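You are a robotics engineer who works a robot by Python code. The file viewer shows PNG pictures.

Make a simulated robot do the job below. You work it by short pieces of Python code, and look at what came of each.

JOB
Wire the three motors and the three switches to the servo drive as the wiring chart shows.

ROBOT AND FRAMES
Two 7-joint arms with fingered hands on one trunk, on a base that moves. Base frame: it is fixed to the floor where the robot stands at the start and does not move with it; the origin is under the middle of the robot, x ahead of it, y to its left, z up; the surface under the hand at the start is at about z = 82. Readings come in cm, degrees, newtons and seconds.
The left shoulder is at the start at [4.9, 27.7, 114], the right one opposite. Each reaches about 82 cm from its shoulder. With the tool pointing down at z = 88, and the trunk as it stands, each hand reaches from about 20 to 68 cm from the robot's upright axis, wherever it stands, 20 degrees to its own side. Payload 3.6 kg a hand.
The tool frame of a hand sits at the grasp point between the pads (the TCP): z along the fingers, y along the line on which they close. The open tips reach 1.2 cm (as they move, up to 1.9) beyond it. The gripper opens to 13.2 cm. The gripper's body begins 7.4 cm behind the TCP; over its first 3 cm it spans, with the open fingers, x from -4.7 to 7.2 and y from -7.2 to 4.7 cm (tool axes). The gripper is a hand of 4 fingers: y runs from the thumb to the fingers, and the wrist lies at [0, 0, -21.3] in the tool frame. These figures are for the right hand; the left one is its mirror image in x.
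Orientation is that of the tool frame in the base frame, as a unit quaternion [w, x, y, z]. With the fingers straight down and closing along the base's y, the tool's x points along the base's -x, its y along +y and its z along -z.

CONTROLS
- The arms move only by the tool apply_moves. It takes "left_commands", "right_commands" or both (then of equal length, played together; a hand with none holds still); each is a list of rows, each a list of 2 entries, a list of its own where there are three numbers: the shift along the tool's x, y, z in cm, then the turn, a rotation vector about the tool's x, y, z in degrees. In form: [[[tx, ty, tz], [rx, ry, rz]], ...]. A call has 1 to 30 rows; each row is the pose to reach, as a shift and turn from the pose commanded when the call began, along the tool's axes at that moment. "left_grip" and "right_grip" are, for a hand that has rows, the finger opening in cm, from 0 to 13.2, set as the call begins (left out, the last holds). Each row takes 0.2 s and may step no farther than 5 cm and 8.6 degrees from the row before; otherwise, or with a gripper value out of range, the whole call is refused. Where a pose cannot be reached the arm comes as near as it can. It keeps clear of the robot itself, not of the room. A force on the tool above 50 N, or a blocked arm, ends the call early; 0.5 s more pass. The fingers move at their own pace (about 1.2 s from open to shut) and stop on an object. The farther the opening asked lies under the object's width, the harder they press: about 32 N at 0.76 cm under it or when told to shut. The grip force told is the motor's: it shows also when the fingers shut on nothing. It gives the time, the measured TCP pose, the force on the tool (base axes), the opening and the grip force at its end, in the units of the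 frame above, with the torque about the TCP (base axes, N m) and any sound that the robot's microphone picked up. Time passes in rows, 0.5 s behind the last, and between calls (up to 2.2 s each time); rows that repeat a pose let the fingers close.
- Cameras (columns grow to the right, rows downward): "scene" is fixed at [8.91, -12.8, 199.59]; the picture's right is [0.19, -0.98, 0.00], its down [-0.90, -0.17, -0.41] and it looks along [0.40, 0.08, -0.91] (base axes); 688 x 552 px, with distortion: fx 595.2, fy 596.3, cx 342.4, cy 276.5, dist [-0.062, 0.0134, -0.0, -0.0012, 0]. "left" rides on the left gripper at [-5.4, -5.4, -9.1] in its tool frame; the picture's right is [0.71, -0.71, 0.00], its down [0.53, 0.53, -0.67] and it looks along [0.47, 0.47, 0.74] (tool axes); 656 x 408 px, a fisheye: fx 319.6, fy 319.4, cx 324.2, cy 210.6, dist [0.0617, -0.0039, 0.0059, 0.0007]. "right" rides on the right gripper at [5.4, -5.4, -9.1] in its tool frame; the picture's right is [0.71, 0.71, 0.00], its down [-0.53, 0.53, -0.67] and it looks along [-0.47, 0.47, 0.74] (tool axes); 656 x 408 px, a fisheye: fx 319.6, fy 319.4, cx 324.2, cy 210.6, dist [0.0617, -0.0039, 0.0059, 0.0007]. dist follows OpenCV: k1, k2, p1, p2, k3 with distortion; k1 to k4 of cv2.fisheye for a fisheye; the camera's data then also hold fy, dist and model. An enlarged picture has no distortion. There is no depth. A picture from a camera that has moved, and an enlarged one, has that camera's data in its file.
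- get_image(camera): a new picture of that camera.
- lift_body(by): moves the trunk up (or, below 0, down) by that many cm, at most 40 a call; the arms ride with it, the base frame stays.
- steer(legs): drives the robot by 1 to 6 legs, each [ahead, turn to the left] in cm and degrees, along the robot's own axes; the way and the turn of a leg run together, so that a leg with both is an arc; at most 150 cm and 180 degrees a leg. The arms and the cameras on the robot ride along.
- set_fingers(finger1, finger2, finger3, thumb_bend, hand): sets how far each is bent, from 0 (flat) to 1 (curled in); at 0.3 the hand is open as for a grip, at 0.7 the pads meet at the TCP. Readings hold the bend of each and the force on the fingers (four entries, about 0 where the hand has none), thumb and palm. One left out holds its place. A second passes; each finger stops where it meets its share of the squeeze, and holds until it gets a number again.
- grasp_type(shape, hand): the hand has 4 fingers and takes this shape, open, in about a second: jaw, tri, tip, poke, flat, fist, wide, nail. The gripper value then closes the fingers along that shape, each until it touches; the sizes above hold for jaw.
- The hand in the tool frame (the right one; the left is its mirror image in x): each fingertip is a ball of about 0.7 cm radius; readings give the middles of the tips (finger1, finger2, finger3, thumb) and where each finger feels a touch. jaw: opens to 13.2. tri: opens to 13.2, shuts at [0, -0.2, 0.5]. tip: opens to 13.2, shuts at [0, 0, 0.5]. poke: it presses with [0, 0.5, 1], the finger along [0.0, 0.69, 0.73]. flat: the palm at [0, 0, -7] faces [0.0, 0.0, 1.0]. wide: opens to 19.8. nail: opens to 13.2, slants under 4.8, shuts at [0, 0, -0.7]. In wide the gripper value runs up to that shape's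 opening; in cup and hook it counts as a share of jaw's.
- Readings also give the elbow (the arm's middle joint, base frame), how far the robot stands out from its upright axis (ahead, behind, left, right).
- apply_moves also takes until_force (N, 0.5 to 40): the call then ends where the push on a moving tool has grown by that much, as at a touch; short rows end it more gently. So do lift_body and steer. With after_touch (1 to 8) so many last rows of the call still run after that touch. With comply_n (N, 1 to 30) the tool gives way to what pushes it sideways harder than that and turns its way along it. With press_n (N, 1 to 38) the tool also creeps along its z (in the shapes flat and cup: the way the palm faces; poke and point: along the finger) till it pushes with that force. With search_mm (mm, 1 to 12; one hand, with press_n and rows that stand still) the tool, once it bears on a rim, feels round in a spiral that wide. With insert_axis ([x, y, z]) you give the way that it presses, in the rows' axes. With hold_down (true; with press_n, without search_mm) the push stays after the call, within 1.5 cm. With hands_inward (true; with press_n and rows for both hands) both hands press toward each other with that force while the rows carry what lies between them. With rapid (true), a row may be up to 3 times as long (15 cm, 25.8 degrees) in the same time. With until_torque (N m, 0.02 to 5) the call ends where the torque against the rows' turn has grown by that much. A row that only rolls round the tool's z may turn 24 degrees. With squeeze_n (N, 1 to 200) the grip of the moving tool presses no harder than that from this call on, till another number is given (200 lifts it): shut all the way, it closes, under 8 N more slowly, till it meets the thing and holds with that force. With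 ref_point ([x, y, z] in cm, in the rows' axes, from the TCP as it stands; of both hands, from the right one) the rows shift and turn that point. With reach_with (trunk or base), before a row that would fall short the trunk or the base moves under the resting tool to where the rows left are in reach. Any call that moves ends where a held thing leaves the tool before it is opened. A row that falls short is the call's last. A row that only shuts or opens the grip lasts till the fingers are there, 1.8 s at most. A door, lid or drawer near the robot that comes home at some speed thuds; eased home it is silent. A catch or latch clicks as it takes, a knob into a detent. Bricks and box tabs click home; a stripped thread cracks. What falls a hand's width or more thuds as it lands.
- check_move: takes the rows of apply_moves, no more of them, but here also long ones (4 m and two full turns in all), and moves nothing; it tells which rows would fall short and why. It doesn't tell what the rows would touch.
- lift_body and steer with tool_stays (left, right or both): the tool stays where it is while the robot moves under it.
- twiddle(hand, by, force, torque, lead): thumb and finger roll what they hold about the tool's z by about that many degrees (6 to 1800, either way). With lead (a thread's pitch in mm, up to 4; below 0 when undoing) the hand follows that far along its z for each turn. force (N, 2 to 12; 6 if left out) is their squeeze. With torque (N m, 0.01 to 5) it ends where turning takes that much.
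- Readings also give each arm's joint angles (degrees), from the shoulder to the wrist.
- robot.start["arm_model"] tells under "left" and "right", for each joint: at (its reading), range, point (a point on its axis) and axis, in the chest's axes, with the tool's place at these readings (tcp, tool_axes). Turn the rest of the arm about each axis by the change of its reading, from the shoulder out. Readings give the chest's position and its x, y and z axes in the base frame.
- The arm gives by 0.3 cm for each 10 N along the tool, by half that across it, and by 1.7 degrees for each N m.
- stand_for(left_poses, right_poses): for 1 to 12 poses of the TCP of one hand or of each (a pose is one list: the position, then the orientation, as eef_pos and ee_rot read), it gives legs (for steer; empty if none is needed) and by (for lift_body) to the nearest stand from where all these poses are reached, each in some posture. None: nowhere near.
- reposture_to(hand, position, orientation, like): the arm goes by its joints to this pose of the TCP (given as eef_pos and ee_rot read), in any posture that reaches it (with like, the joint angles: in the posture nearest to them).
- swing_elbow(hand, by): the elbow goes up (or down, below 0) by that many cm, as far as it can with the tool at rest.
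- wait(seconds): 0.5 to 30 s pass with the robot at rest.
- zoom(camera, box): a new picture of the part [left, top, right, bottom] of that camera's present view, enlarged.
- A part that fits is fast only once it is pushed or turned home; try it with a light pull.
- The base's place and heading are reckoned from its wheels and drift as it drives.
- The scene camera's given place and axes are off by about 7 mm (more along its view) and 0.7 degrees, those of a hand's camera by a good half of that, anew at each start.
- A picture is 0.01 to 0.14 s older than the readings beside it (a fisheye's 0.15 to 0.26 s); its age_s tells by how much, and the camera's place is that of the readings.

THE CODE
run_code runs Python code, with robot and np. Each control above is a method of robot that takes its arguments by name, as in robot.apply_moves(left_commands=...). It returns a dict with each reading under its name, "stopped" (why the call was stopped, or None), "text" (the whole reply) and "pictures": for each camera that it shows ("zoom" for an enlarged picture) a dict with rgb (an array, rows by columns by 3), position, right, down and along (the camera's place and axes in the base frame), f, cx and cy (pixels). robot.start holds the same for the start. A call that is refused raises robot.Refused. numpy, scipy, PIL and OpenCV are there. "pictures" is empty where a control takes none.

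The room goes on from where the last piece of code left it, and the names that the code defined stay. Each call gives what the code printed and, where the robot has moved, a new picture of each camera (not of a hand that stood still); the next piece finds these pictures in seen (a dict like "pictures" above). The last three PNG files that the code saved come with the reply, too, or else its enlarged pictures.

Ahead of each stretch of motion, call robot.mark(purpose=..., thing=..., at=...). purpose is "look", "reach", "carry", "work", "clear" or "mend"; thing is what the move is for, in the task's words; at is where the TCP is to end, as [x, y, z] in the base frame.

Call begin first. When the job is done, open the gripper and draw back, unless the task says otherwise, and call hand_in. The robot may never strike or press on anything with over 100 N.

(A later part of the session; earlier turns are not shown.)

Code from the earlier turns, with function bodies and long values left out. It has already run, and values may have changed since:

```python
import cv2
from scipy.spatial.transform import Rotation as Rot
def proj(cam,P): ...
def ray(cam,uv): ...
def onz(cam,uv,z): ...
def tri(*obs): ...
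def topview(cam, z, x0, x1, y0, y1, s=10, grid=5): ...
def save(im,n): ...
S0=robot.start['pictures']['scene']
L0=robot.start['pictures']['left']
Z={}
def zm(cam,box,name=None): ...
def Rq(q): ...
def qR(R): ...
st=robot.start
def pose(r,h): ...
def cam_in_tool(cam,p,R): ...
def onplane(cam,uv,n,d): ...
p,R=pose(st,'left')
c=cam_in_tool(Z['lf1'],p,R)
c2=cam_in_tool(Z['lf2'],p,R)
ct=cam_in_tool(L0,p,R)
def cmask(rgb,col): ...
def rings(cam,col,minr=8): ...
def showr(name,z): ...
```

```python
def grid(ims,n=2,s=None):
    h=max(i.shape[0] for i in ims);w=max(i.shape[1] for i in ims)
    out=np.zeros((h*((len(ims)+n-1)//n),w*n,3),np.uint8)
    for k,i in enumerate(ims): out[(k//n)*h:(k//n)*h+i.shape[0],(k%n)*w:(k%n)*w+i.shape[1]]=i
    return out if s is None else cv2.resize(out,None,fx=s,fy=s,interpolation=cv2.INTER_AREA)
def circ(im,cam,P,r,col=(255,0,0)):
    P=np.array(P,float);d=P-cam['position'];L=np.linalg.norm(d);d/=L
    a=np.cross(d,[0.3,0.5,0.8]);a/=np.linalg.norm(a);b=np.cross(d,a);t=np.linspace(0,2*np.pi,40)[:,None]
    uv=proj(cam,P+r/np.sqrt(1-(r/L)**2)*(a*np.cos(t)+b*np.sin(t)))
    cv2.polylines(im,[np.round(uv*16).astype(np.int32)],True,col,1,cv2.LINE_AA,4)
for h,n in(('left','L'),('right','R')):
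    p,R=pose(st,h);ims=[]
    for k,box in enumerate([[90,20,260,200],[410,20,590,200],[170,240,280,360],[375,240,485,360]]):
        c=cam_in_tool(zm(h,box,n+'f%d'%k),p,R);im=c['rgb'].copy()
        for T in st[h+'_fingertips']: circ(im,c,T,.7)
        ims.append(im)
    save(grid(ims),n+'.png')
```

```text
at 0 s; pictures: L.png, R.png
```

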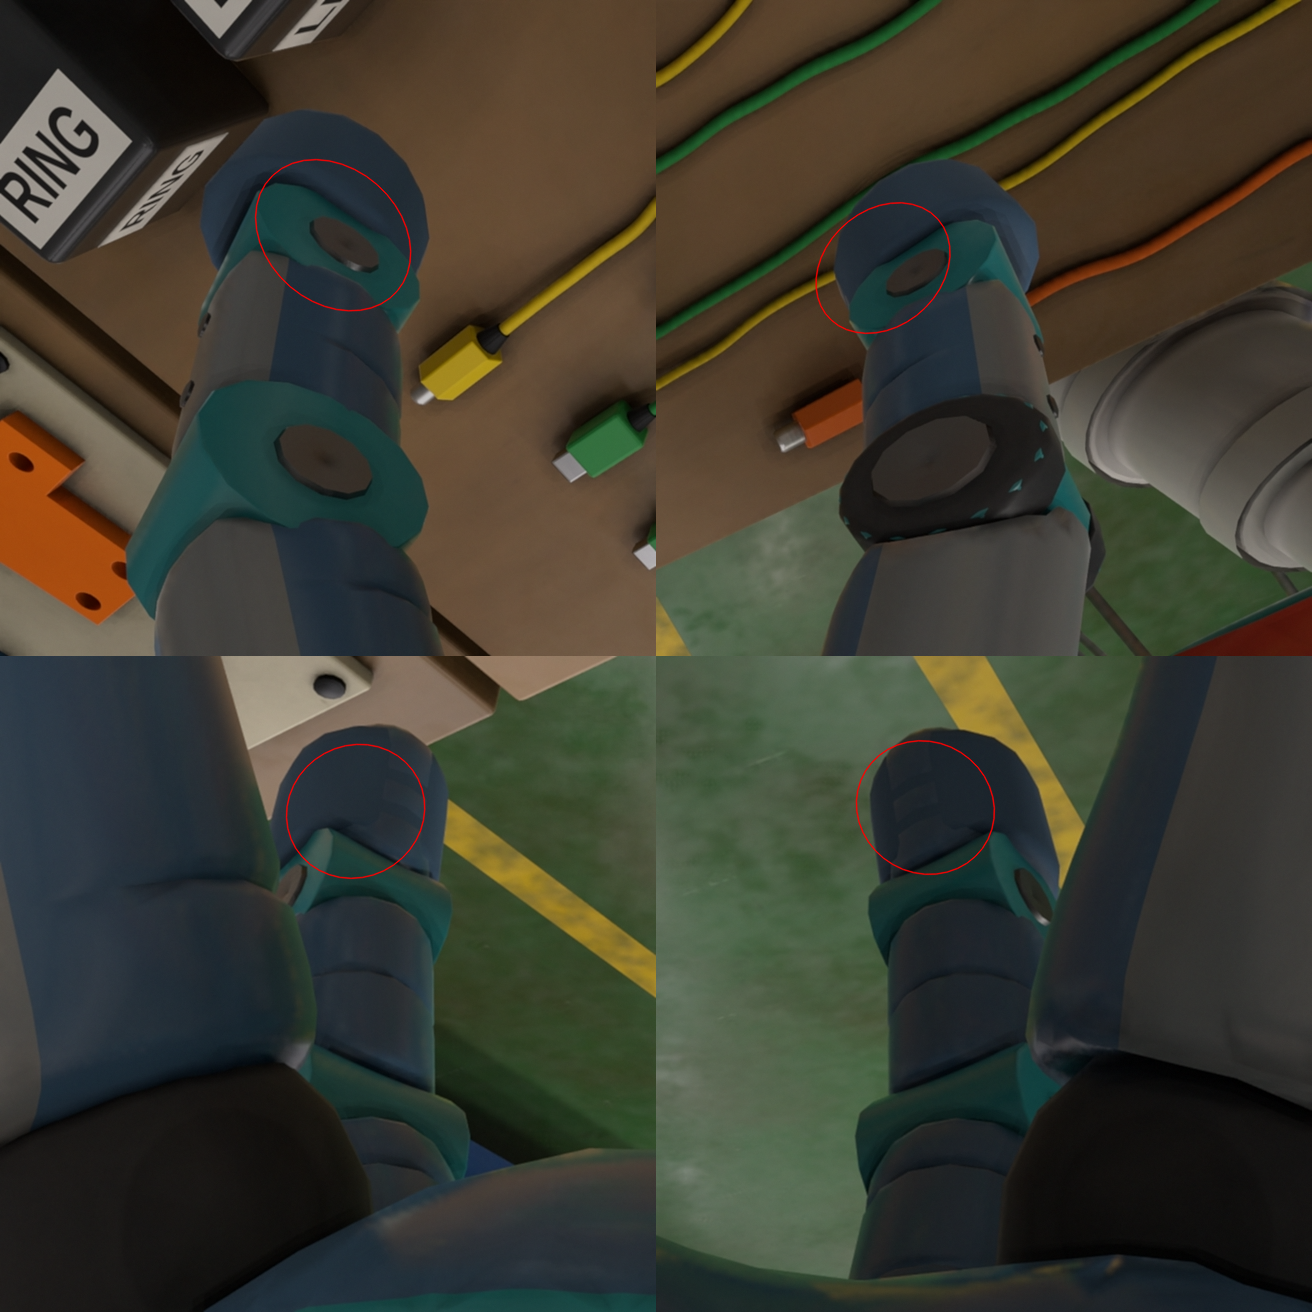

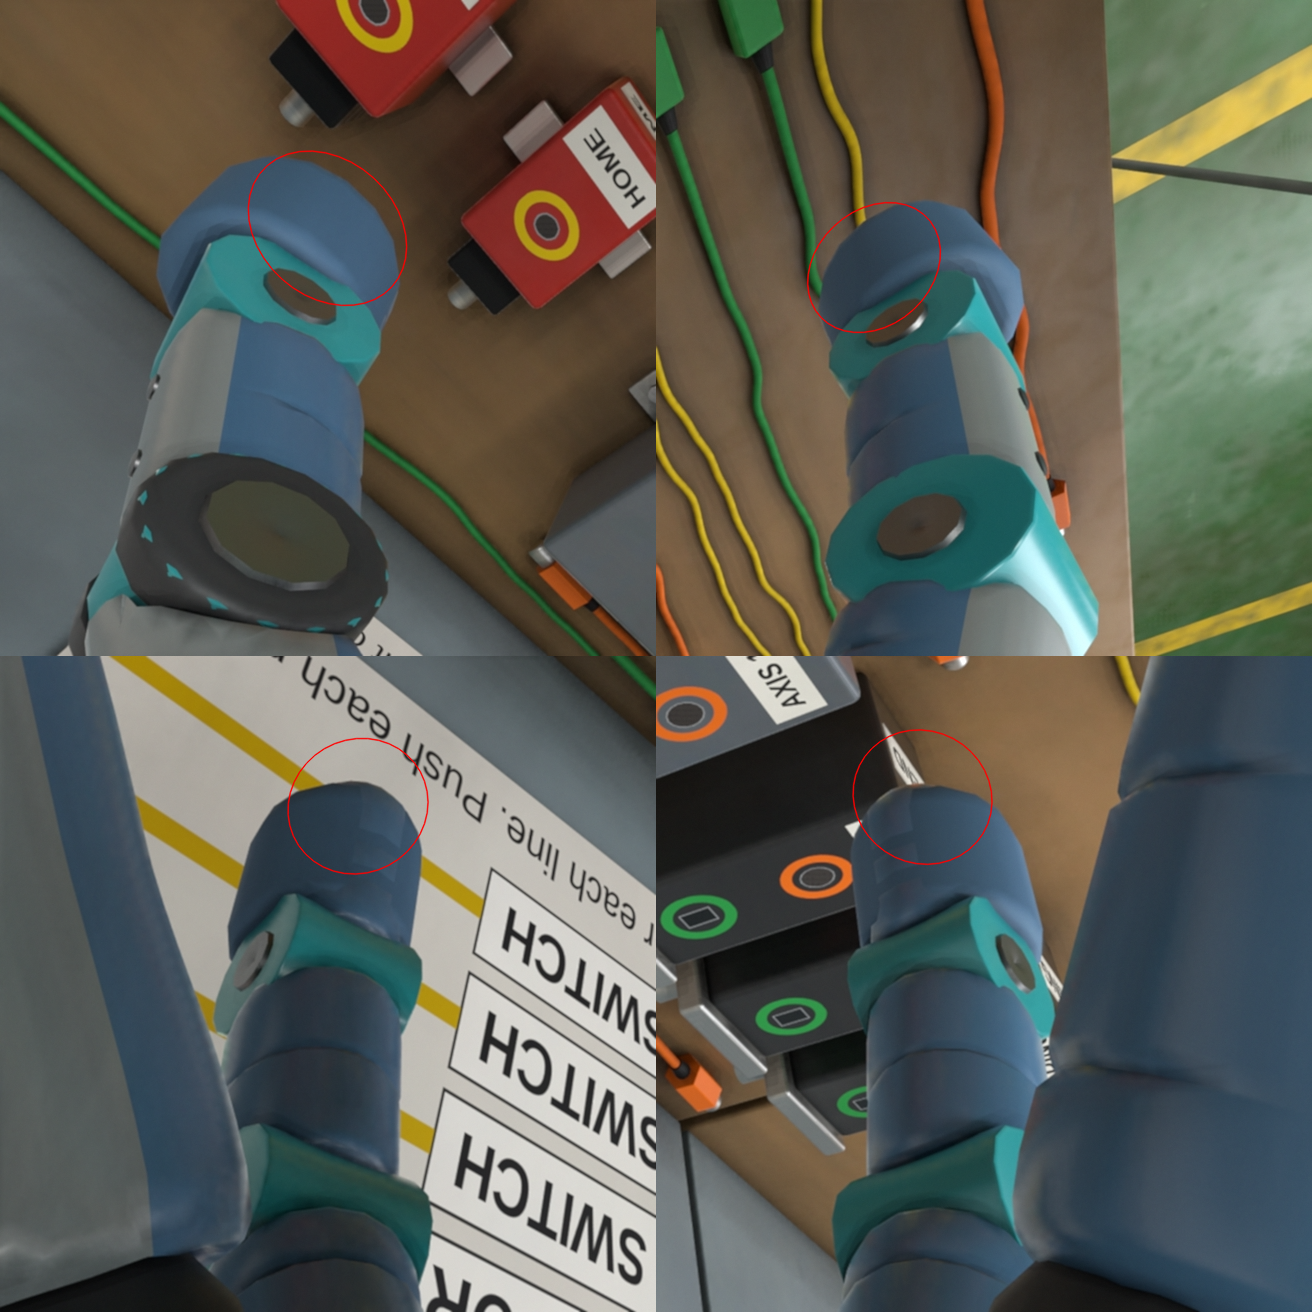

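```python
from scipy.optimize import least_squares
# corrections: for hand cams in tool frame; for scene in base frame
COR={'scene':np.zeros(6),'left':np.zeros(6),'right':np.zeros(6)}
def fix(cam,which,tp=None,cor=None):
    d=(cor or COR)[which];c=dict(cam)
    B=np.eye(3) if which=='scene' else tp[1]
    dR=Rot.from_rotvec(B@np.radians(d[3:])).as_matrix()
    c['position']=cam['position']+B@d[:3]
    for k in('right','down','along'): c[k]=dR@cam[k]
    return c
SK={'A1o':(61,11,'D'),'A2o':(60,5.8,'D'),'A3o':(59,.7,'D'),'A1g':(66.4,9.8,'D'),'A2g':(65.3,4.7,'D'),'A3g':(64.2,-.4,'D'),
'INA':(58,-4.2,'D'),'INB':(57,-8.9,'D'),'INC':(56,-13.5,'D'),'RINGo':(67.4,40.6,'M'),'LIFTo':(65.5,31.5,'M'),'BENDo':(63.5,22.3,'M'),
'RINGg':(72.6,39.5,'M'),'LIFTg':(70.7,30.4,'M'),'BENDg':(68.8,21.2,'M'),'HOME':(53.3,-26,'S'),'LIMIT':(51.5,-34.3,'S'),'DOOR':(49.8,-42.5,'S')}
SKN=list(SK);GZ={'D':90.,'M':90.,'S':87.}
SP={n:np.array([SK[n][0],SK[n][1],GZ[SK[n][2]]]) for n in SK}
def scol(n): return n[-1] if n[-1] in'og' else 'y'
OBS=[]  # (which,cam,tp,name,uv)
def addrings(cam,which,tp=None,tol=2.2,add=True):
    out=[];cf=fix(cam,which,tp)
    for col in'ogy':
        for g in rings(cam,col):
            best=min(((np.linalg.norm(onz(cf,g['uv'],SP[n][2])-SP[n]),n) for n in SK if scol(n)==col))
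            if best[0]<tol:
                n=best[1];z=SP[n][2]
                cs=[]
                for k in('outer','inner'):
                    O=onz(cf,g[k],z)[:,:2];A=np.c_[2*O,np.ones(len(O))];s=np.linalg.lstsq(A,(O**2).sum(1),rcond=None)[0];cs.append(s[:2])
                P=np.r_[np.mean(cs,0),z];uv=proj(cf,P)[0]
                out.append((n,P))
                if add: OBS.append((which,{k:v for k,v in cam.items() if k!='rgb'},tp,n,uv))
    return out
TP0={h:pose(st,h) for h in('left','right')}
for n in('sM','drvL','sD2','sS'): addrings(Z[n],'scene')
OBS.append(('scene',Z['sS'],None,'DOOR',np.array([574.5,299.5])))
for n in('rs1','rs2','rS'): addrings(Z[n],'right',TP0['right'])
addrings(Z['lring'],'left',TP0['left'])
print(addrings(Z['Rf3'],'right',TP0['right']))
# hubs: (hand,pic,type,radial dir,side dir,uv)
ex=np.array([1.,0,0]);ey=np.array([0,1.,0]);ez=np.array([0,0,1.])
HUB=[('left','Lf0',0,-ex,-ey,(345,243)),('left','Lf0',1,-ex,-ey,(324,459)),('left','Lf1',0,-ey,-ex,(260,271)),('left','Lf1',2,-ey,-ex,(273,459)),
('left','Lf2',0,ey,-ex,(289,230)),('left','Lf3',0,ex,-ey,(375,240)),
('right','Rf0',0,-ey,ex,(300,295)),('right','Rf0',2,-ey,ex,(279,533)),('right','Rf1',0,ex,-ey,(241,320)),('right','Rf1',1,ex,-ey,(262,524)),
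('right','Rf2',0,-ex,-ey,(251,303)),('right','Rf3',0,ey,ex,(360,305))]
# free points seen from two cameras
PTS=[([('left',Z['lp1'],TP0['left'],(546,130)),('scene',Z['plL'],None,(450,229))],82.8),
([('left',Z['lp1'],TP0['left'],(329,454)),('scene',Z['plL'],None,(243,216))],None),
([('right',Z['rp1'],TP0['right'],(358,472)),('scene',Z['plR'],None,(62,46))],82.8)]
PTS.pop(1)
def perr(cam,P,uv):
    d=ray(cam,uv)[0];v=P-cam['position'];return v-d*(d@v)
def bundle(verbose=True):
    global COR,SP,HP
    def un(x):
        cor={'scene':x[0:6],'left':x[6:12],'right':x[12:18]};gz=dict(zip('DMS',x[18:21]))
        sp={n:np.r_[x[21+2*i:23+2*i],gz[SK[n][2]]] for i,n in enumerate(SKN)}
        return cor,sp,x[57:64],x[64:].reshape(-1,3)
    # precompute rays
    RY=[(w,c['position'],ray(c,uv)[0],tp,n) for w,c,tp,n,uv in OBS]
    def e(cor,w,o,d,tp,P):
        k=cor[w];B=np.eye(3) if w=='scene' else tp[1]
        d=B@(DR[w]@(B.T@d));v=P-o-B@k[:3];return v-d*(d@v)
    HR=[(h,Z[pic]['position'],ray(Z[pic],uv)[0],t,a,b) for h,pic,t,a,b,uv in HUB]
    PR=[([(w,c['position'],ray(c,uv)[0],tp) for w,c,tp,uv in ob],z) for ob,z in PTS]
    def f(x):
        global DR
        cor,sp,hp,pts=un(x);r=[];DR={w:Rot.from_rotvec(np.radians(cor[w][3:])).as_matrix() for w in cor}
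        for w,s in(('scene',(.45,.45)),('left',(.25,.25)),('right',(.25,.25))): r+=list(cor[w][:3]/s[0])+list(cor[w][3:]/s[1])
        for w,o,d,tp,n in RY: r+=list(e(cor,w,o,d,tp,sp[n])/(.04 if w=='scene' else .08))
        for h,o,d,t,a,b in HR:
            rr,zz,oo=(hp[0:3] if t==0 else hp[3:6] if t==1 else (hp[3],hp[4],hp[6]))
            p,R=TP0[h];r+=list(e(cor,h,o,d,TP0[h],p+R@(a*rr+ez*zz+b*oo))/.03)
        for (ob,z),P in zip(PR,pts):
            for w,o,d,tp in ob: r+=list(e(cor,w,o,d,tp,P)/.08)
            if z: r.append((P[2]-z)/.4)
        r.append((hp[2]-.9)/.15)
        for n in SK: r+=list((sp[n][:2]-SK[n][:2])/20)
        return np.array(r)
    x0=np.r_[COR['scene'],COR['left'],COR['right'],SP['A1o'][2],SP['RINGo'][2],SP['HOME'][2],np.concatenate([SP[n][:2] for n in SKN]),[7,-1,.9,6,-3.6,.9,1.1],np.concatenate([onz(ob[0][1],ob[0][3],z or 83) for ob,z in PTS])]
    s=least_squares(f,x0);COR,SP,HP,pts=un(s.x)
    sd=np.sqrt(np.diag(np.linalg.pinv(s.jac.T@s.jac)))
    if verbose:
        print('cost',s.cost,len(s.fun));
        for i,w in enumerate(COR): print(w,COR[w],'+-',sd[6*i:6*i+6])
        print('hub',HP,'pts',pts,'zsd',sd[18:21],sd[21:23])
        for n in SK: print(n,SP[n],end='; ')
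bundle()
```

```text
[('BENDo', array([64.43, 23.2 , 90.  ])), ('LIFTg', array([71.73, 31.5 , 90.  ])), ('BENDg', array([69.68, 22.08, 90.  ]))]
cost 10.698351241081332 219
scene [ 0.33  0.24 -0.42  0.17 -0.26  0.04] +- [0.37 0.38 0.3  0.17 0.19 0.12]
left [ 0.    0.19 -0.25 -0.4  -0.33 -0.1 ] +- [0.09 0.08 0.15 0.18 0.16 0.11]
right [ 0.22 -0.1   0.16  0.45  0.13  0.06] +- [0.1  0.08 0.15 0.14 0.15 0.1 ]
hub [ 6.97 -1.37  0.7   5.92 -4.09  0.8   0.85] pts [[ 48.33  30.55  82.75]
 [ 41.88 -12.4   82.95]] zsd [0.23 0.28 0.88] [0.12 0.13]
A1o [61.76 11.23 89.24]; A2o [60.67  6.14 89.24]; A3o [59.58  1.06 89.24]; A1g [67.04 10.1  89.24]; A2g [65.95  5.01 89.24]; A3g [64.84 -0.08 89.24]; INA [58.51 -3.94 89.24]; INB [57.5  -8.63 89.24]; INC [ 56.5  -13.35  89.24]; RINGo [68.22 41.49 89.3 ]; LIFTo [66.22 32.21 89.3 ]; BENDo [64.24 22.94 89.3 ]; RINGg [73.49 40.37 89.3 ]; LIFTg [71.5  31.09 89.3 ]; BENDg [69.52 21.81 89.3 ]; HOME [ 53.84 -25.96  86.14]; LIMIT [ 52.06 -34.28  86.14]; DOOR [ 50.28 -42.6   86.14];
at 0 s; pictures: none, as the robot has not moved
```

```python
BA=np.radians(-12.1);U=np.array([np.cos(BA),np.sin(BA),0]);V=np.array([-np.sin(BA),np.cos(BA),0]);RB=np.c_[U,V,ez]
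def B(P): return np.asarray(P)@RB      # base->bench
def W(P): return np.asarray(P)@RB.T    # bench->base
def tobench(cam):
    c=dict(cam)
    for k in('position','right','down','along'): c[k]=B(cam[k])
    return c
for n in SK: print(n,B(SP[n]),end='; ')
def sc(cam): return tobench(fix(cam,'scene'))
save(topview(sc(S0),82.5,15,85,-45,70,s=12),'top.png')
save(topview(sc(S0),89.25,45,80,-45,70,s=12),'top2.png')
zm('scene',[150,125,270,220],'farL');zm('scene',[290,180,440,280],'farM');zm('scene',[520,250,630,340],'farR')
save(grid([Z[k]['rgb'] for k in('farL','farM','farR')]),'c.png')
```

```text
A1o [58.03 23.92 89.24]; A2o [58.03 18.72 89.24]; A3o [58.04 13.52 89.24]; A1g [63.43 23.93 89.24]; A2g [63.44 18.73 89.24]; A3g [63.42 13.52 89.24]; INA [58.04  8.42 89.24]; INB [58.04  3.61 89.24]; INC [58.04 -1.21 89.24]; RINGo [58.01 54.87 89.3 ]; LIFTo [58.   45.38 89.3 ]; BENDo [58.   35.89 89.3 ]; RINGg [63.39 54.87 89.3 ]; LIFTg [63.4  45.39 89.3 ]; BENDg [63.4 35.9 89.3]; HOME [ 58.08 -14.09  86.14]; LIMIT [ 58.08 -22.6   86.14]; DOOR [ 58.1  -31.12  86.14];
at 0 s; pictures: top.png, top2.png, c.png
```

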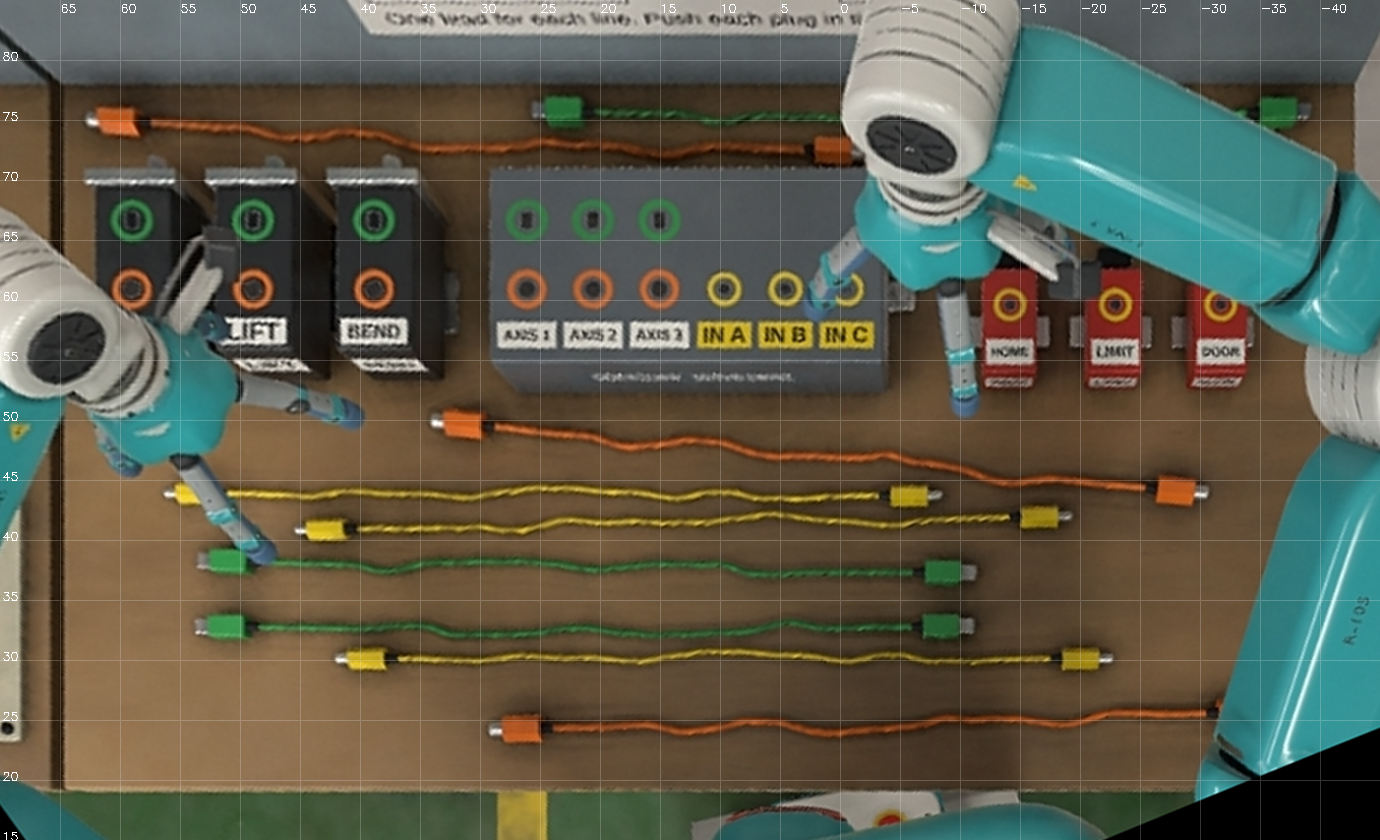

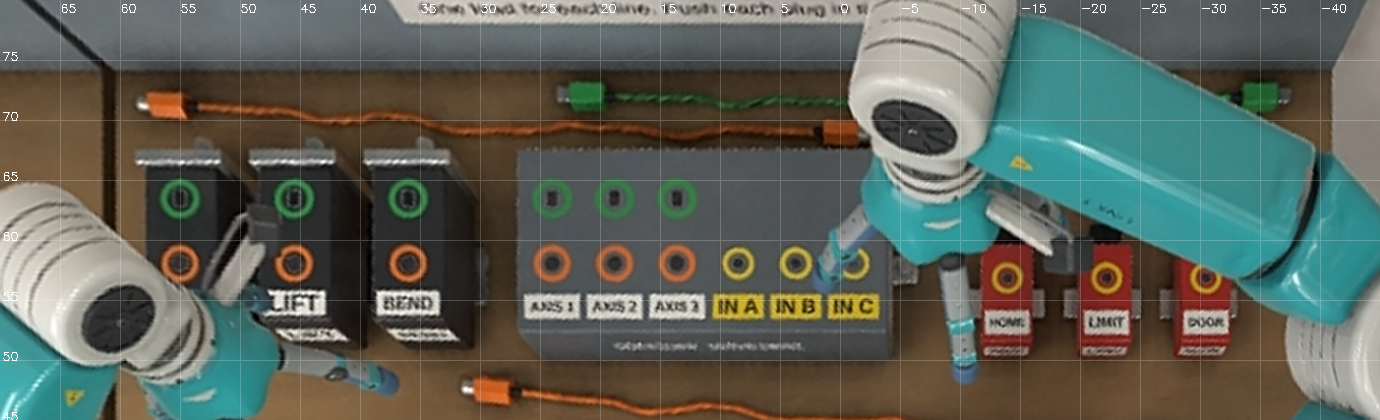

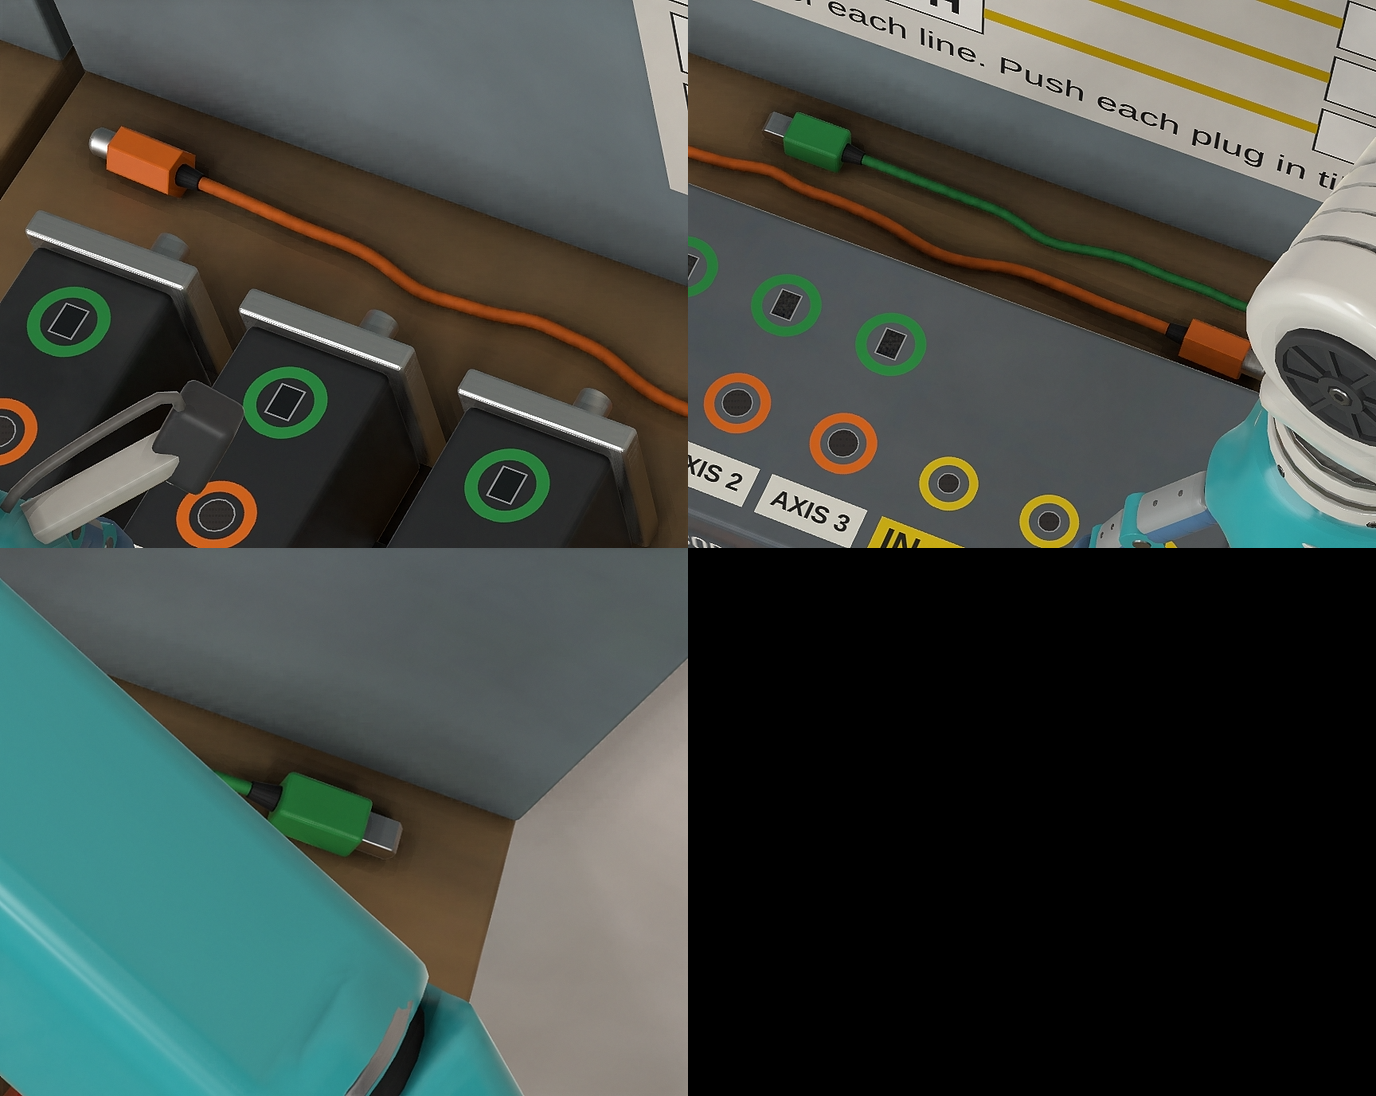

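```python
zm('left',[480,60,656,408],'body');zm('scene',[60,400,450,552],'body2')
def mkR(zv,dv,dt):
    # tool rotation with z=zv and tool-diagonal dt (tool frame) along dv
    dt=np.array(dt,float);dt/=np.linalg.norm(dt)
    return np.c_[dv,np.cross(zv,dv),zv]@np.c_[dt,np.cross(ez,dt),ez].T
def pl(p,R): return [float(x) for x in p]+qR(R)
Rd=Rq([0,0,1,0])
for x in(70,80,90,100):
    r=robot.stand_for(left_poses=[pl([x,25,84],Rd)]);print(x,r['text'])
r=robot.check_move(left_commands=[[[-20,0,23],[0,0,0]],[[-30,0,23],[0,0,0]]]);print(r['text'])
r=robot.check_move(left_commands=[[[-20,0,23],[0,0,0]],[[-40,0,23],[0,0,0]]]);print(r['text'])
r=robot.stand_for(left_poses=[pl([60,25,20],Rd)]);print(r['text'],r.keys())
```

```text
70 legs: [[7.5, 0.0], [0.0, -30.0]]
by: 0.0
80 legs: [[0.0, 45.0], [21.21, 0.0], [0.0, -75.0]]
by: 0.0
90 legs: [[0.0, 45.0], [21.21, 0.0], [0.0, -105.0]]
by: 0.0
100 legs: [[0.0, -10.6], [122.09, 0.0], [0.0, 10.6]]
by: 0.0
left hand would fall short: row 1, 2 (row 1: the arm is stretched; short by 3.7 cm and 0.0 degrees; no clear posture reaches the last pose from here; it does with the base 20.0 cm ahead and 0.0 to the left; with reach_with the robot looks for a place from which the rows are in reach)
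left fingertips at the last pose, as now bent (base frame): [[84.6, 27.7, 84.4], [77.3, 35.0, 84.4], [70.0, 27.7, 84.4], [77.3, 20.4, 84.4]]
left hand would fall short: row 1, 2 (row 1: the arm is stretched; short by 3.7 cm and 0.0 degrees; no clear posture reaches the last pose from here; it does with the base 30.0 cm ahead and 0.0 to the left; with reach_with the robot looks for a place from which the rows are in reach)
left fingertips at the last pose, as now bent (base frame): [[94.6, 27.7, 84.4], [87.3, 35.0, 84.4], [80.0, 27.7, 84.4], [87.3, 20.4, 84.4]]
legs: [[0.0, -90.0], [-7.5, 0.0], [0.0, 75.0]]
by: -40.0 dict_keys(['stopped', 'text', 'legs', 'by', 'pictures'])
at 0 s; pictures: scene, 033_zoom.png, 034_zoom.png
```

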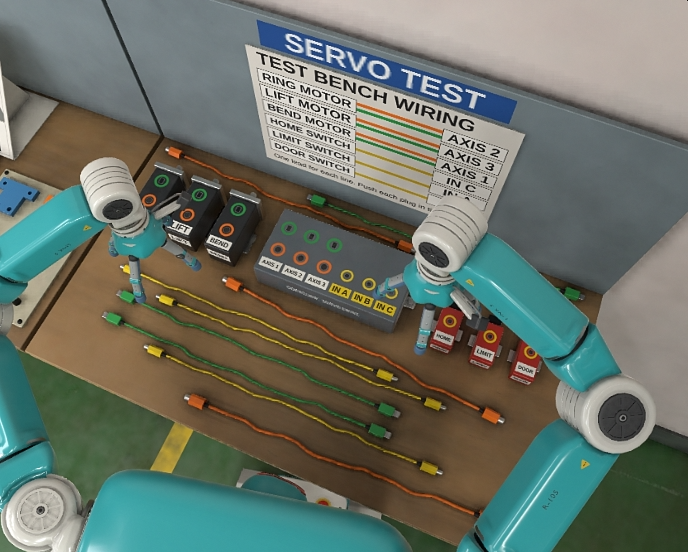

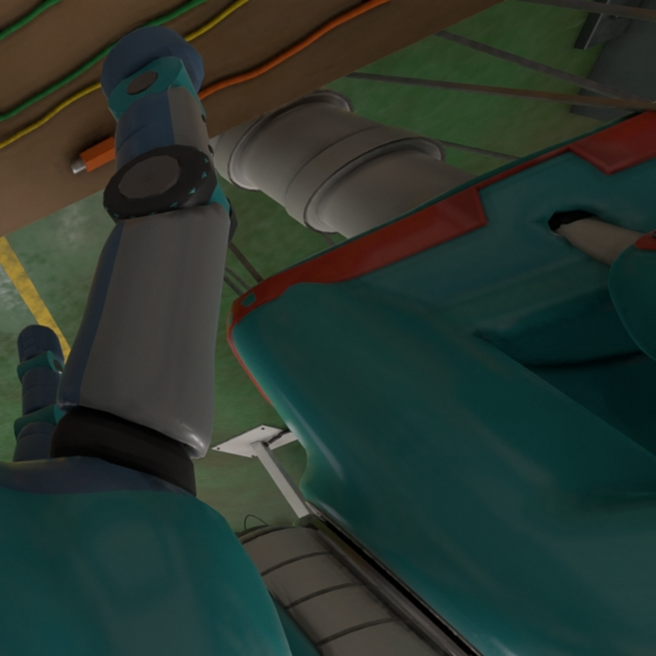

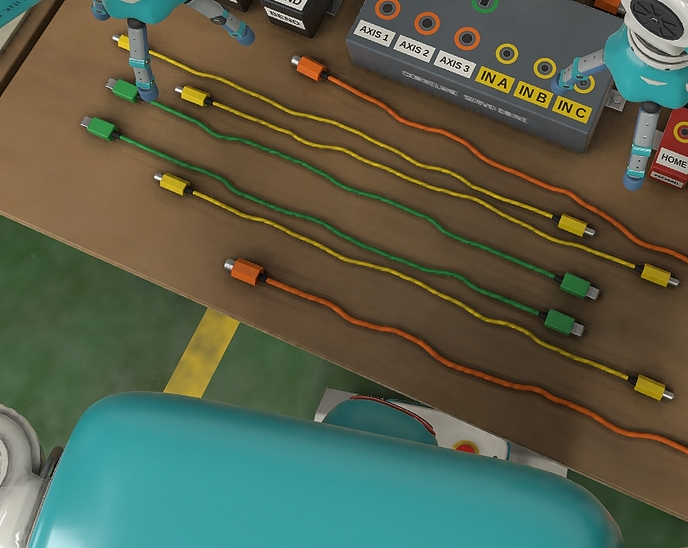

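```python
cb=fix(Z['body'],'left',TP0['left'])
for uv in[(230,315),(480,190),(640,115)]:
    print([onplane(cb,uv,[1,0,0],x) for x in(10,12)])
for uv in[(325,228),(440,150),(228,180),(345,100)]:
    print(onplane(cb,uv,[1,0,0],0),onplane(cb,uv,[0,1,0],0))
AM=st['arm_model']
def rotm(a,th):
    K=np.array([[0,-a[2],a[1]],[a[2],0,-a[0]],[-a[1],a[0],0]]);return np.eye(3)+np.sin(th)*K+(1-np.cos(th))*K@K
ARM={}
for h in AM:
    m=AM[h];ax=np.array(m['axis']);ax/=np.linalg.norm(ax,axis=1,keepdims=True)
    Rt=np.array(m['tool_axes']);
    ARM[h]=dict(q0=np.array(m['at']),rg=np.array(m['range']),pt=np.array(m['point']),ax=ax,tcp=np.array(m['tcp']),Rt=Rot.from_matrix(Rt).as_matrix())
def fk(h,q):
    m=ARM[h];R=np.eye(3);t=np.zeros(3);ps=[];as_=[]
    for i in range(7):
        ps.append(R@m['pt'][i]+t);as_.append(R@m['ax'][i])
        Ri=rotm(m['ax'][i],np.radians(q[i]-m['q0'][i]));t=R@(m['pt'][i]-Ri@m['pt'][i])+t;R=R@Ri
    return R@m['tcp']+t,R@m['Rt'],np.array(ps),np.array(as_)
CA=np.array(st['chest axes']).T;CP=np.array(st['chest position'])
for h in ARM:
    p,R,ps,_=fk(h,ARM[h]['q0']);print(CP+CA@p,(CA@R),CP+ps@CA.T)
    print(np.linalg.norm(ps[3]-ps[1]),np.linalg.norm(ps[5]-ps[3]))
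```

```text
[array([10.  , 19.57, 91.98]), array([12.  , 19.71, 93.15])]
[array([10.  ,  0.71, 90.31]), array([12.  ,  1.73, 91.56])]
[array([10.  , -7.41, 89.92]), array([12.  , -6.01, 91.19])]
[ 0.    5.64 80.57] [-17.72   0.    68.33]
[ 0.   -6.3  77.79] [11.58  0.   86.39]
[-0.    7.7  65.99] [-27.55   0.    39.37]
[ 0.   -7.65 63.91] [13.42  0.   77.41]
[ 47.42  27.78 107.93] [[-1.   -0.   -0.08]
 [-0.    1.   -0.  ]
 [ 0.08 -0.   -1.  ]] [[  2.89  21.55 112.33]
 [  4.95  27.81 114.  ]
 [ 11.59  34.31 115.15]
 [ 28.88  47.45 118.86]
 [ 36.31  42.43 122.47]
 [ 47.42  27.78 129.22]
 [ 47.41  27.78 123.72]]
31.3351575710096 28.948397192245373
[ 44.55 -18.57 116.14] [[-1.    0.   -0.08]
 [ 0.    1.    0.  ]
 [ 0.08  0.   -1.  ]] [[  2.88 -21.37 112.33]
 [  4.92 -27.43 114.65]
 [ 12.23 -32.33 117.85]
 [ 30.49 -41.3  126.32]
 [ 36.54 -35.06 130.55]
 [ 44.56 -18.58 137.43]
 [ 44.56 -18.58 131.94]]
31.339441603193894 28.94300951870762
at 0 s; pictures: none, as the robot has not moved
```

```python
import time
for h in ARM: ARM[h]['Rt']=ARM[h]['Rt'].T
def logR(R):
    w=np.array([R[2,1]-R[1,2],R[0,2]-R[2,0],R[1,0]-R[0,1]])/2;s=np.linalg.norm(w);c=(np.trace(R)-1)/2
    if s<1e-6: return w if c>0 else Rot.from_matrix(R).as_rotvec()
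    return w/s*np.arctan2(s,c)
def ik(h,p,R,q,it=60,mar=3):
    m=ARM[h];lo=m['rg'][:,0]+mar;hi=m['rg'][:,1]-mar;q=np.clip(np.array(q,float),lo,hi)
    for k in range(it):
        P,Rr,ps,ax=fk(h,q);e=np.r_[p-P,25*logR(R@Rr.T)]
        if np.linalg.norm(e)<.03: break
        J=np.r_[np.cross(ax,P-ps).T,25*ax.T]
        n=np.linalg.norm(e);e2=e*min(1,15/n);free=np.ones(7,bool)
        for _ in range(3):
            Jf=J*free;dq=np.degrees(Jf.T@np.linalg.solve(Jf@Jf.T+2*np.eye(6),e2))
            bad=((q<=lo+1e-6)&(dq<0))|((q>=hi-1e-6)&(dq>0))
            if not bad.any(): break
            free&=~bad
        q=np.clip(q+dq,lo,hi)
        if np.abs(dq).max()<.01: break
    return q,np.linalg.norm(e)
# stand: (u,v,heading rel. to bench (deg), lift); all planning in bench frame
def chest(s):
    Rh=rotm(ez,np.radians(s[2]));return np.array([s[0],s[1],0])+Rh@np.array([1.07,0,112.25+s[3]]),Rh@CA
def tochest(s,p,R):
    cp,cR=chest(s);return cR.T@(p-cp),cR.T@R
def boxd(P,lo,hi):
    d=np.maximum(np.maximum(np.array(lo)-P,P-np.array(hi)),0);ins=np.minimum(np.max(np.maximum(np.array(lo)-P,P-np.array(hi)),axis=-1),0)
    return np.linalg.norm(d,axis=-1)+ins
BOX=[([19.1,-42.5,78],[78,140,82]),([78.2,-42.5,70],[82,140,128]),([52.3,-4,80],[67.5,26.8,89.3])]+[([53.4,v-3,80],[67.6,v+3,89.3]) for v in(54.9,45.4,35.9)]+[([66.4,v-3.5,80],[67.6,v+3.5,89.8]) for v in(54.9,45.4,35.9)]+[([53,v-2.1,80],[62.5,v+2.1,86.15]) for v in(-14.1,-22.6,-31.1)]
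def envd(P): return np.min([boxd(P,a,b) for a,b in BOX],axis=0)
def armsph(h,q):
    P,R,ps,ax=fk(h,q);z=R[:,2]
    pts=[ps[1]+(ps[3]-ps[1])*t for t in(.5,.75,1)]+[ps[3]+(ps[5]-ps[3])*t for t in(.25,.5,.75,1)]+[P-16*z,P-11*z,P+R@np.array([-5.6 if h=='left' else 5.6,-5.6,-9.6])]
    return np.array(pts),np.array([5.2,5.2,6,5,4.8,4.8,5.5,4.2,4.7,2.2])
def clear(h,q,s):
    pts,r=armsph(h,q);cp,cR=chest(s)
    sc_=(boxd(pts,[-11,-21,-21],[11.5,21,12])-r).min()
    return sc_,(envd(cp+pts[:8]@cR.T)-r[:8]).min()
rng=np.random.default_rng(0)
def jm(h,q):
    g=ARM[h]['rg'];return np.minimum(q-g[:,0],g[:,1]-q).min()
def iks(h,s,p,R,n=8,seeds=()):
    pc,Rc=tochest(s,p,R);g=ARM[h]['rg'];out=[]
    w=pc-21.3*Rc[:,2]
    if np.linalg.norm(w-ARM[h]['pt'][1])>63: return out
    for k in range(n+len(seeds)):
        q=seeds[k] if k<len(seeds) else np.array([rng.uniform(0,100),rng.uniform(0,90),rng.uniform(-90,60),rng.uniform(40,120),rng.uniform(-140,140),rng.uniform(-90,90),rng.uniform(-150,150)])
        q,e=ik(h,pc,Rc,q,it=40)
        if e<.1:
            c=clear(h,q,s)
            if min(c)>0: out.append((q,c))
    return out
TH=np.radians(57)
DN=-ez
def pickR(t,dt,th=TH): return mkR(t*np.sin(th)+DN*np.cos(th),-t*np.cos(th)+DN*np.sin(th),dt)
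def insR(hd,dt,th=TH): return mkR(DN*np.sin(th)+hd*np.cos(th),-DN*np.cos(th)+hd*np.sin(th),dt)
def hv(a): return np.array([np.cos(np.radians(a)),np.sin(np.radians(a)),0])
DTS={'left':{'top':(1,1,0),'a':(1,-1,0),'b':(-1,1,0)},'right':{'top':(-1,1,0),'a':(-1,-1,0),'b':(1,1,0)}}
def tcpfor(P,R,dt,xd=1.7,zp=1.05): return np.asarray(P,float)-R@(np.array(dt)/2**.5*xd+ez*zp)
t0=time.time()
for s in[(0,0,12,0),(0,0,12,15),(-10,0,12,10),(8,0,12,5)]:
  for h,P,a in[('left',(38.2,51,82.9),90),('right',(37.3,-8.4,82.9),-90),('left',(24.3,26.5,83),90),('right',(25.7,-33.5,83),-90)]:
    for k,dt in DTS[h].items():
        R=pickR(hv(a),dt);o=iks(h,s,tcpfor(P,R,dt),R)
        if k=='top': print(s,h,P,end=' ')
        print(k,len(o),end=' ')
        if o and k=='top': b=max(o,key=lambda x:jm(h,x[0]));print(b[0].round(),end=' ')
    print()
print(time.time()-t0)
```

```text
(0, 0, 12, 0) left (38.2, 51, 82.9) top 6 [  87.   52. -113.  100. -122.   99.  107.] a 2 b 4 
(0, 0, 12, 0) right (37.3, -8.4, 82.9) top 3 [ 105.    8. -121.   86.  -64.   98.  141.] a 1 b 1 
(0, 0, 12, 0) left (24.3, 26.5, 83) top 4 [ 119.    2. -129.  116.  -73.   79.  149.] a 0 b 3 
(0, 0, 12, 0) right (25.7, -33.5, 83) top 1 [ 102.   32. -140.  141.   90.  -80.   -5.] a 2 b 0 
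(0, 0, 12, 15) left (38.2, 51, 82.9) top 5 [  75.   34. -124.   76.   58.  -84.  -67.] a 6 b 4 
(0, 0, 12, 15) right (37.3, -8.4, 82.9) top 3 [  72.    1. -109.   60.  -96.  109.  137.] a 1 b 4 
(0, 0, 12, 15) left (24.3, 26.5, 83) top 3 [  83.    2. -129.   94.  -96.   95.  150.] a 4 b 0 
(0, 0, 12, 15) right (25.7, -33.5, 83) top 5 [  72.   31. -134.  116.   75.  -90.  -10.] a 3 b 2 
(-10, 0, 12, 10) left (38.2, 51, 82.9) top 4 [ 43.  14. -23.  52. 152.  95.  53.] a 6 b 4 
(-10, 0, 12, 10) right (37.3, -8.4, 82.9) top 3 [  78.    1. -110.   44.   84. -109.  -63.] a 1 b 1 
(-10, 0, 12, 10) left (24.3, 26.5, 83) top 2 [  80.   11. -112.   84.   73. -108.  -50.] a 3 b 4 
(-10, 0, 12, 10) right (25.7, -33.5, 83) top 3 [  73.   47. -117.  112. -109.  103.  149.] a 3 b 4 
(8, 0, 12, 5) left (38.2, 51, 82.9) top 3 [  80.   55. -116.  112. -129.  101.  120.] a 4 b 5 
(8, 0, 12, 5) right (37.3, -8.4, 82.9) top 5 [  84.    8. -105.   92.  101. -112.  -19.] a 3 b 2 
(8, 0, 12, 5) left (24.3, 26.5, 83) top 0 a 1 b 1 
(8, 0, 12, 5) right (25.7, -33.5, 83) top 0 a 0 b 0 
4.0539844036102295
at 0 s; pictures: none, as the robot has not moved
```

```python
LEAD={'O1':((49.6,31.5),(44.0,-28)),'Y1':((43.8,53.7),(43.7,-5.7)),'Y2':((40.9,43),(41.9,-16.6)),'G1':((38.2,51),(37.3,-8.5)),'G2':((32.8,51.2),(32.8,-8.3)),'Y3':((30.1,39.5),(30.1,-20)),'O2':((24.3,26.5),(25.7,-33.3))}
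def best(h,s,P,R,dt,n=10):
    o=iks(h,s,tcpfor(P,R,dt),R,n=n)
    o=[x for x in o if x[0][5]>0]   # same wrist branch as now
    return max(o,key=lambda x:jm(h,x[0]))[0].round().astype(int).tolist() if o else None
for s in[(8,20,0,5),(8,20,0,15)]:
    print(s)
    for n in('O1','Y1','G2','Y3','O2'):
        for h,P,a in(('left',LEAD[n][0],90),('right',LEAD[n][1],-90)):
            print(' ',n,h,[(k,best(h,s,(*P,82.9),pickR(hv(a),dt),dt)) for k,dt in DTS[h].items() if k!='top'])
    for h,n,a in[('left','RINGg',-90),('left','BENDg',-90),('right','A1g',90),('right','A3g',90),('left','RINGo',-30),('right','A1o',30),('left','INC',-30),('right','DOOR',30)]:
        print(' ',n,h,[(k,best(h,s,B(SP[n])+[0,0,2.2],insR(hv(a),dt),dt)) for k,dt in DTS[h].items() if k!='top'])
for h in DTS:
    for k,dt in DTS[h].items():
        R=pickR(hv(90 if h=='left' else -90),dt);print(h,k,'cam at',R@np.array([-5.4 if h=='left' else 5.4,-5.4,-9.1]))
```

```text
(8, 20, 0, 5)
  O1 left [('a', [98, -6, -125, 60, -74, 100, 32]), ('b', [89, -1, -110, 60, -91, 111, -146])]
  O1 right [('a', [79, 60, -119, 112, -123, 100, 35]), ('b', None)]
  Y1 left [('a', [80, 39, -110, 108, -108, 110, 47]), ('b', [81, 39, -112, 108, -107, 109, -132])]
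  Y1 right [('a', [94, 20, -122, 100, -89, 97, 52]), ('b', [106, 10, -137, 100, -76, 80, -130])]
  G2 left [('a', None), ('b', [80, 32, -116, 125, -99, 109, -107])]
  G2 right [('a', None), ('b', [86, 24, -120, 121, -92, 103, -106])]
  Y3 left [('a', [112, -7, -130, 111, -63, 74, 69]), ('b', None)]
  Y3 right [('a', [84, 41, -133, 134, -110, 99, 75]), ('b', None)]
  O2 left [('a', None), ('b', None)]
  O2 right [('a', [71, 76, -135, 139, -144, 103, 55]), ('b', [-27, 16, 3, 138, 139, 102, 121])]
  RINGg left [('a', [65, 62, -67, 58, -57, 76, -44]), ('b', [75, 63, -90, 58, -41, 70, 130])]
  BENDg left [('a', [51, 32, -24, 73, -104, 92, -14]), ('b', [97, 48, -119, 74, -20, 45, 140])]
  A1g right [('a', [72, 21, -59, 62, -89, 67, 1]), ('b', [101, 22, -118, 62, -19, 39, 156])]
  A3g right [('a', [76, 40, -75, 72, -69, 58, -7]), ('b', None)]
  RINGo left [('a', [17, 37, 7, 113, -129, 94, 34]), ('b', [109, 80, -140, 114, -109, 12, -100])]
  A1o right [('a', [47, 7, -42, 100, -158, 93, 79]), ('b', [121, 15, -127, 101, -123, 27, -27])]
  INC left [('a', [76, -10, -61, 61, -145, 74, 97]), ('b', [85, -6, -74, 62, -131, 67, -75])]
  DOOR right [('a', [58, 93, -87, 90, -52, 29, 1]), ('b', [10, 63, 1, 88, -101, 69, -166])]
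(8, 20, 0, 15)
  O1 left [('a', None), ('b', None)]
  O1 right [('a', [72, 47, -125, 95, -123, 89, 40]), ('b', [55, 53, -101, 96, -138, 102, -151])]
  Y1 left [('a', [68, 31, -112, 92, -118, 105, 44]), ('b', None)]
  Y1 right [('a', [92, 1, -144, 82, -77, 76, 48]), ('b', None)]
  G2 left [('a', [71, 24, -123, 107, -108, 102, 68]), ('b', None)]
  G2 right [('a', [72, 19, -123, 104, -104, 102, 69]), ('b', [69, 20, -120, 104, -106, 105, -112])]
  Y3 left [('a', [77, 1, -124, 95, -89, 98, 73]), ('b', None)]
  Y3 right [('a', [69, 36, -131, 116, -118, 98, 70]), ('b', [66, 38, -128, 116, -120, 101, -111])]
  O2 left [('a', None), ('b', None)]
  O2 right [('a', [66, 54, -144, 120, -139, 90, 68]), ('b', None)]
  RINGg left [('a', [69, 53, -96, 44, -33, 66, -61]), ('b', [77, 50, -121, 44, -9, 62, 110])]
  BENDg left [('a', [59, 41, -63, 64, -77, 62, -24]), ('b', [75, 44, -98, 64, -44, 47, 145])]
  A1g right [('a', [80, 17, -95, 49, -52, 44, -18]), ('b', None)]
  A3g right [('a', [75, 33, -92, 61, -55, 46, -22]), ('b', [80, 33, -102, 61, -43, 42, 153])]
  RINGo left [('a', [11, 48, -12, 104, -126, 66, 37]), ('b', [14, 56, -21, 104, -122, 59, -137])]
  A1o right [('a', [51, 16, -63, 92, -154, 73, 93]), ('b', None)]
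  INC left [('a', None), ('b', None)]
  DOOR right [('a', [48, 81, -86, 79, -43, 22, -13]), ('b', [51, 81, -90, 79, -39, 21, 164])]
left top cam at [-0.   -3.47 11.36]
left a cam at [ 7.64 -7.63  4.96]
left b cam at [-7.64 -7.63  4.96]
right top cam at [-0.    3.47 11.36]
right a cam at [7.64 7.63 4.96]
right b cam at [-7.64  7.63  4.96]
at 0 s; pictures: none, as the robot has not moved
```

```python
def rots(a,th):
    K=np.array([[0,-a[2],a[1]],[a[2],0,-a[0]],[-a[1],a[0],0]]);th=np.asarray(th)[...,None,None]
    return np.eye(3)+np.sin(th)*K+(1-np.cos(th))*(K@K)
def mv(R,v): return (R@v[...,None])[...,0]
def sp1(w,u,v):
    up=u-(u@w)[...,None]*w;vp=v-(v@w)[...,None]*w
    return np.arctan2(np.cross(up,vp)@w,(up*vp).sum(-1))
def sp2(w1,w2,u,v,sg):
    c=w1@w2;a=(c*(u@w2)-v@w1)/(c*c-1);b=(c*(v@w1)-u@w2)/(c*c-1);n=np.cross(w1,w2)
    g2=((u*u).sum(-1)-a*a-b*b-2*a*b*c)/(n@n)
    with np.errstate(invalid='ignore'): g=sg*np.sqrt(g2)
    z=a[...,None]*w1+b[...,None]*w2+g[...,None]*n
    return sp1(w1,z,v),sp1(w2,u,z)
Q1=np.arange(-60,168,1.5)
def aik(h,p,R,Q1=Q1):
    m=ARM[h];pt,ax,q0=m['pt'],m['ax'],m['q0'];G=R@m['Rt'].T
    Wc=p+G@(pt[5]-m['tcp']);d1=np.radians(Q1-q0[0]);R1=rots(ax[0],d1)
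    v=mv(R1.transpose(0,2,1),np.tile(Wc-pt[0],(len(Q1),1)))+pt[0]-pt[1]
    if 'tab' not in m:
        t=np.linspace(-2,150,400);m['tab']=(t,np.linalg.norm(mv(rots(ax[3],np.radians(t-q0[3])),np.tile(pt[5]-pt[3],(400,1)))+pt[3]-pt[1],axis=1))
    t,D=m['tab'];i=np.argmax(D);q4=np.interp(np.linalg.norm(v,axis=1),D[i:][::-1],t[i:][::-1],left=np.nan,right=np.nan)
    R4=rots(ax[3],np.radians(q4-q0[3]));u=mv(R4,np.tile(pt[5]-pt[3],(len(Q1),1)))+pt[3]-pt[1]
    out=[]
    for s1 in(1,-1):
        d2,d3=sp2(ax[1],ax[2],u,v,s1);R23=rots(ax[1],d2)@rots(ax[2],d3);R14=R1@R23@R4
        S=mv(R1,np.tile(pt[1]-pt[0],(len(Q1),1)))+pt[0];E=S+mv(R1@R23,np.tile(pt[3]-pt[1],(len(Q1),1)))
        M=R14.transpose(0,2,1)@G
        for s2 in(1,-1):
            d5,d6=sp2(ax[4],ax[5],np.tile(ax[6],(len(Q1),1)),M@ax[6],s2)
            M7=(rots(ax[4],d5)@rots(ax[5],d6)).transpose(0,2,1)@M;d7=sp1(ax[6],np.tile(ax[5],(len(Q1),1)),M7@ax[5])
            q=np.c_[Q1,np.degrees(d2)+q0[1],np.degrees(d3)+q0[2],q4,np.degrees(d5)+q0[4],np.degrees(d6)+q0[5],np.degrees(d7)+q0[6]]
            q=(q+180)%360-180;out.append(np.c_[q,S,E,np.tile(Wc,(len(Q1),1))])
    o=np.concatenate(out);o=o[~np.isnan(o).any(1)]
    mg=np.minimum(o[:,:7]-m['rg'][:,0],m['rg'][:,1]-o[:,:7]).min(1)
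    return o[mg>0],mg[mg>0]
def sols(h,s,p,R,branch=1):
    pc,Rc=tochest(s,p,R);o,mg=aik(h,pc,Rc)
    if branch: k=o[:,5]*branch>0;o=o[k];mg=mg[k]
    if not len(o): return o,mg
    S,E,Wc=o[:,7:10],o[:,10:13],o[:,13:16]
    pts=np.stack([S+(E-S)*.6,E,E+(Wc-E)*.33,E+(Wc-E)*.66,Wc],1);r=np.array([5.2,6,5,4.8,5.3])
    cp,cR=chest(s)
    c=np.minimum((boxd(pts,[-11,-21,-21],[11,21,12])-r).min(1),(envd(cp+pts@cR.T)-r).min(1))
    return o[c>0],mg[c>0]
def bst(h,s,P,R,dt,branch=1):
    o,mg=sols(h,s,tcpfor(P,R,dt),R,branch)
    return (int(mg.max()),o[np.argmax(mg),:7].round().astype(int).tolist()) if len(o) else (-1,None)
o,mg=aik('left',ARM['left']['tcp'],ARM['left']['Rt'],np.array([84.92]));print(o[:,:7])
o,mg=aik('right',ARM['right']['tcp']+[3,4,5],ARM['right']['Rt']@rotm(ex,.4),np.array([90.]));print(o[:,:7],fk('right',o[0])[0]-ARM['right']['tcp'])
INS=[('left','RINGg',-90),('right','A2g',90),('left','LIFTg',-90),('right','A3g',90),('left','BENDg',-90),('right','A1g',90),('left','RINGo',-30),('right','A1o',30),('left','INC',-30),('left','INA',-30),('right','DOOR',30)]
print(' '*16,list(LEAD),[i[1] for i in INS])
for s in[(8,20,0,0),(8,20,0,5),(8,20,0,10),(8,20,0,15),(8,15,0,10),(2,20,0,10),(0,12,0,5),(0,12,0,15),(-6,10,0,5),(-6,10,0,15),(-6,2,0,10)]:
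    print(s,[tuple(bst(h,s,(*P,82.9),pickR(hv(a),DTS[h]['a']),DTS[h]['a'])[0] for h,P,a in(('left',LEAD[n][0],90),('right',LEAD[n][1],-90))) for n in LEAD],
      [bst(h,s,B(SP[n])+[0,0,2.2],insR(hv(a),DTS[h]['a']),DTS[h]['a'])[0] for h,n,a in INS])
```

```text
[[  84.92   62.26  -51.74   94.32   99.14 -110.16  142.83]
 [  84.92   62.26  -51.74   94.32  -80.86  110.16  -37.17]]
Traceback (most recent call last):
  File "code16", line 50, in <module>
    o,mg=aik('right',ARM['right']['tcp']+[3,4,5],ARM['right']['Rt']@rotm(ex,.4),np.array([90.]));print(o[:,:7],fk('right',o[0])[0]-ARM['right']['tcp'])
                                                                                                                          ~^^^
IndexError: index 0 is out of bounds for axis 0 with size 0
at 0 s; pictures: none, as the robot has not moved
```

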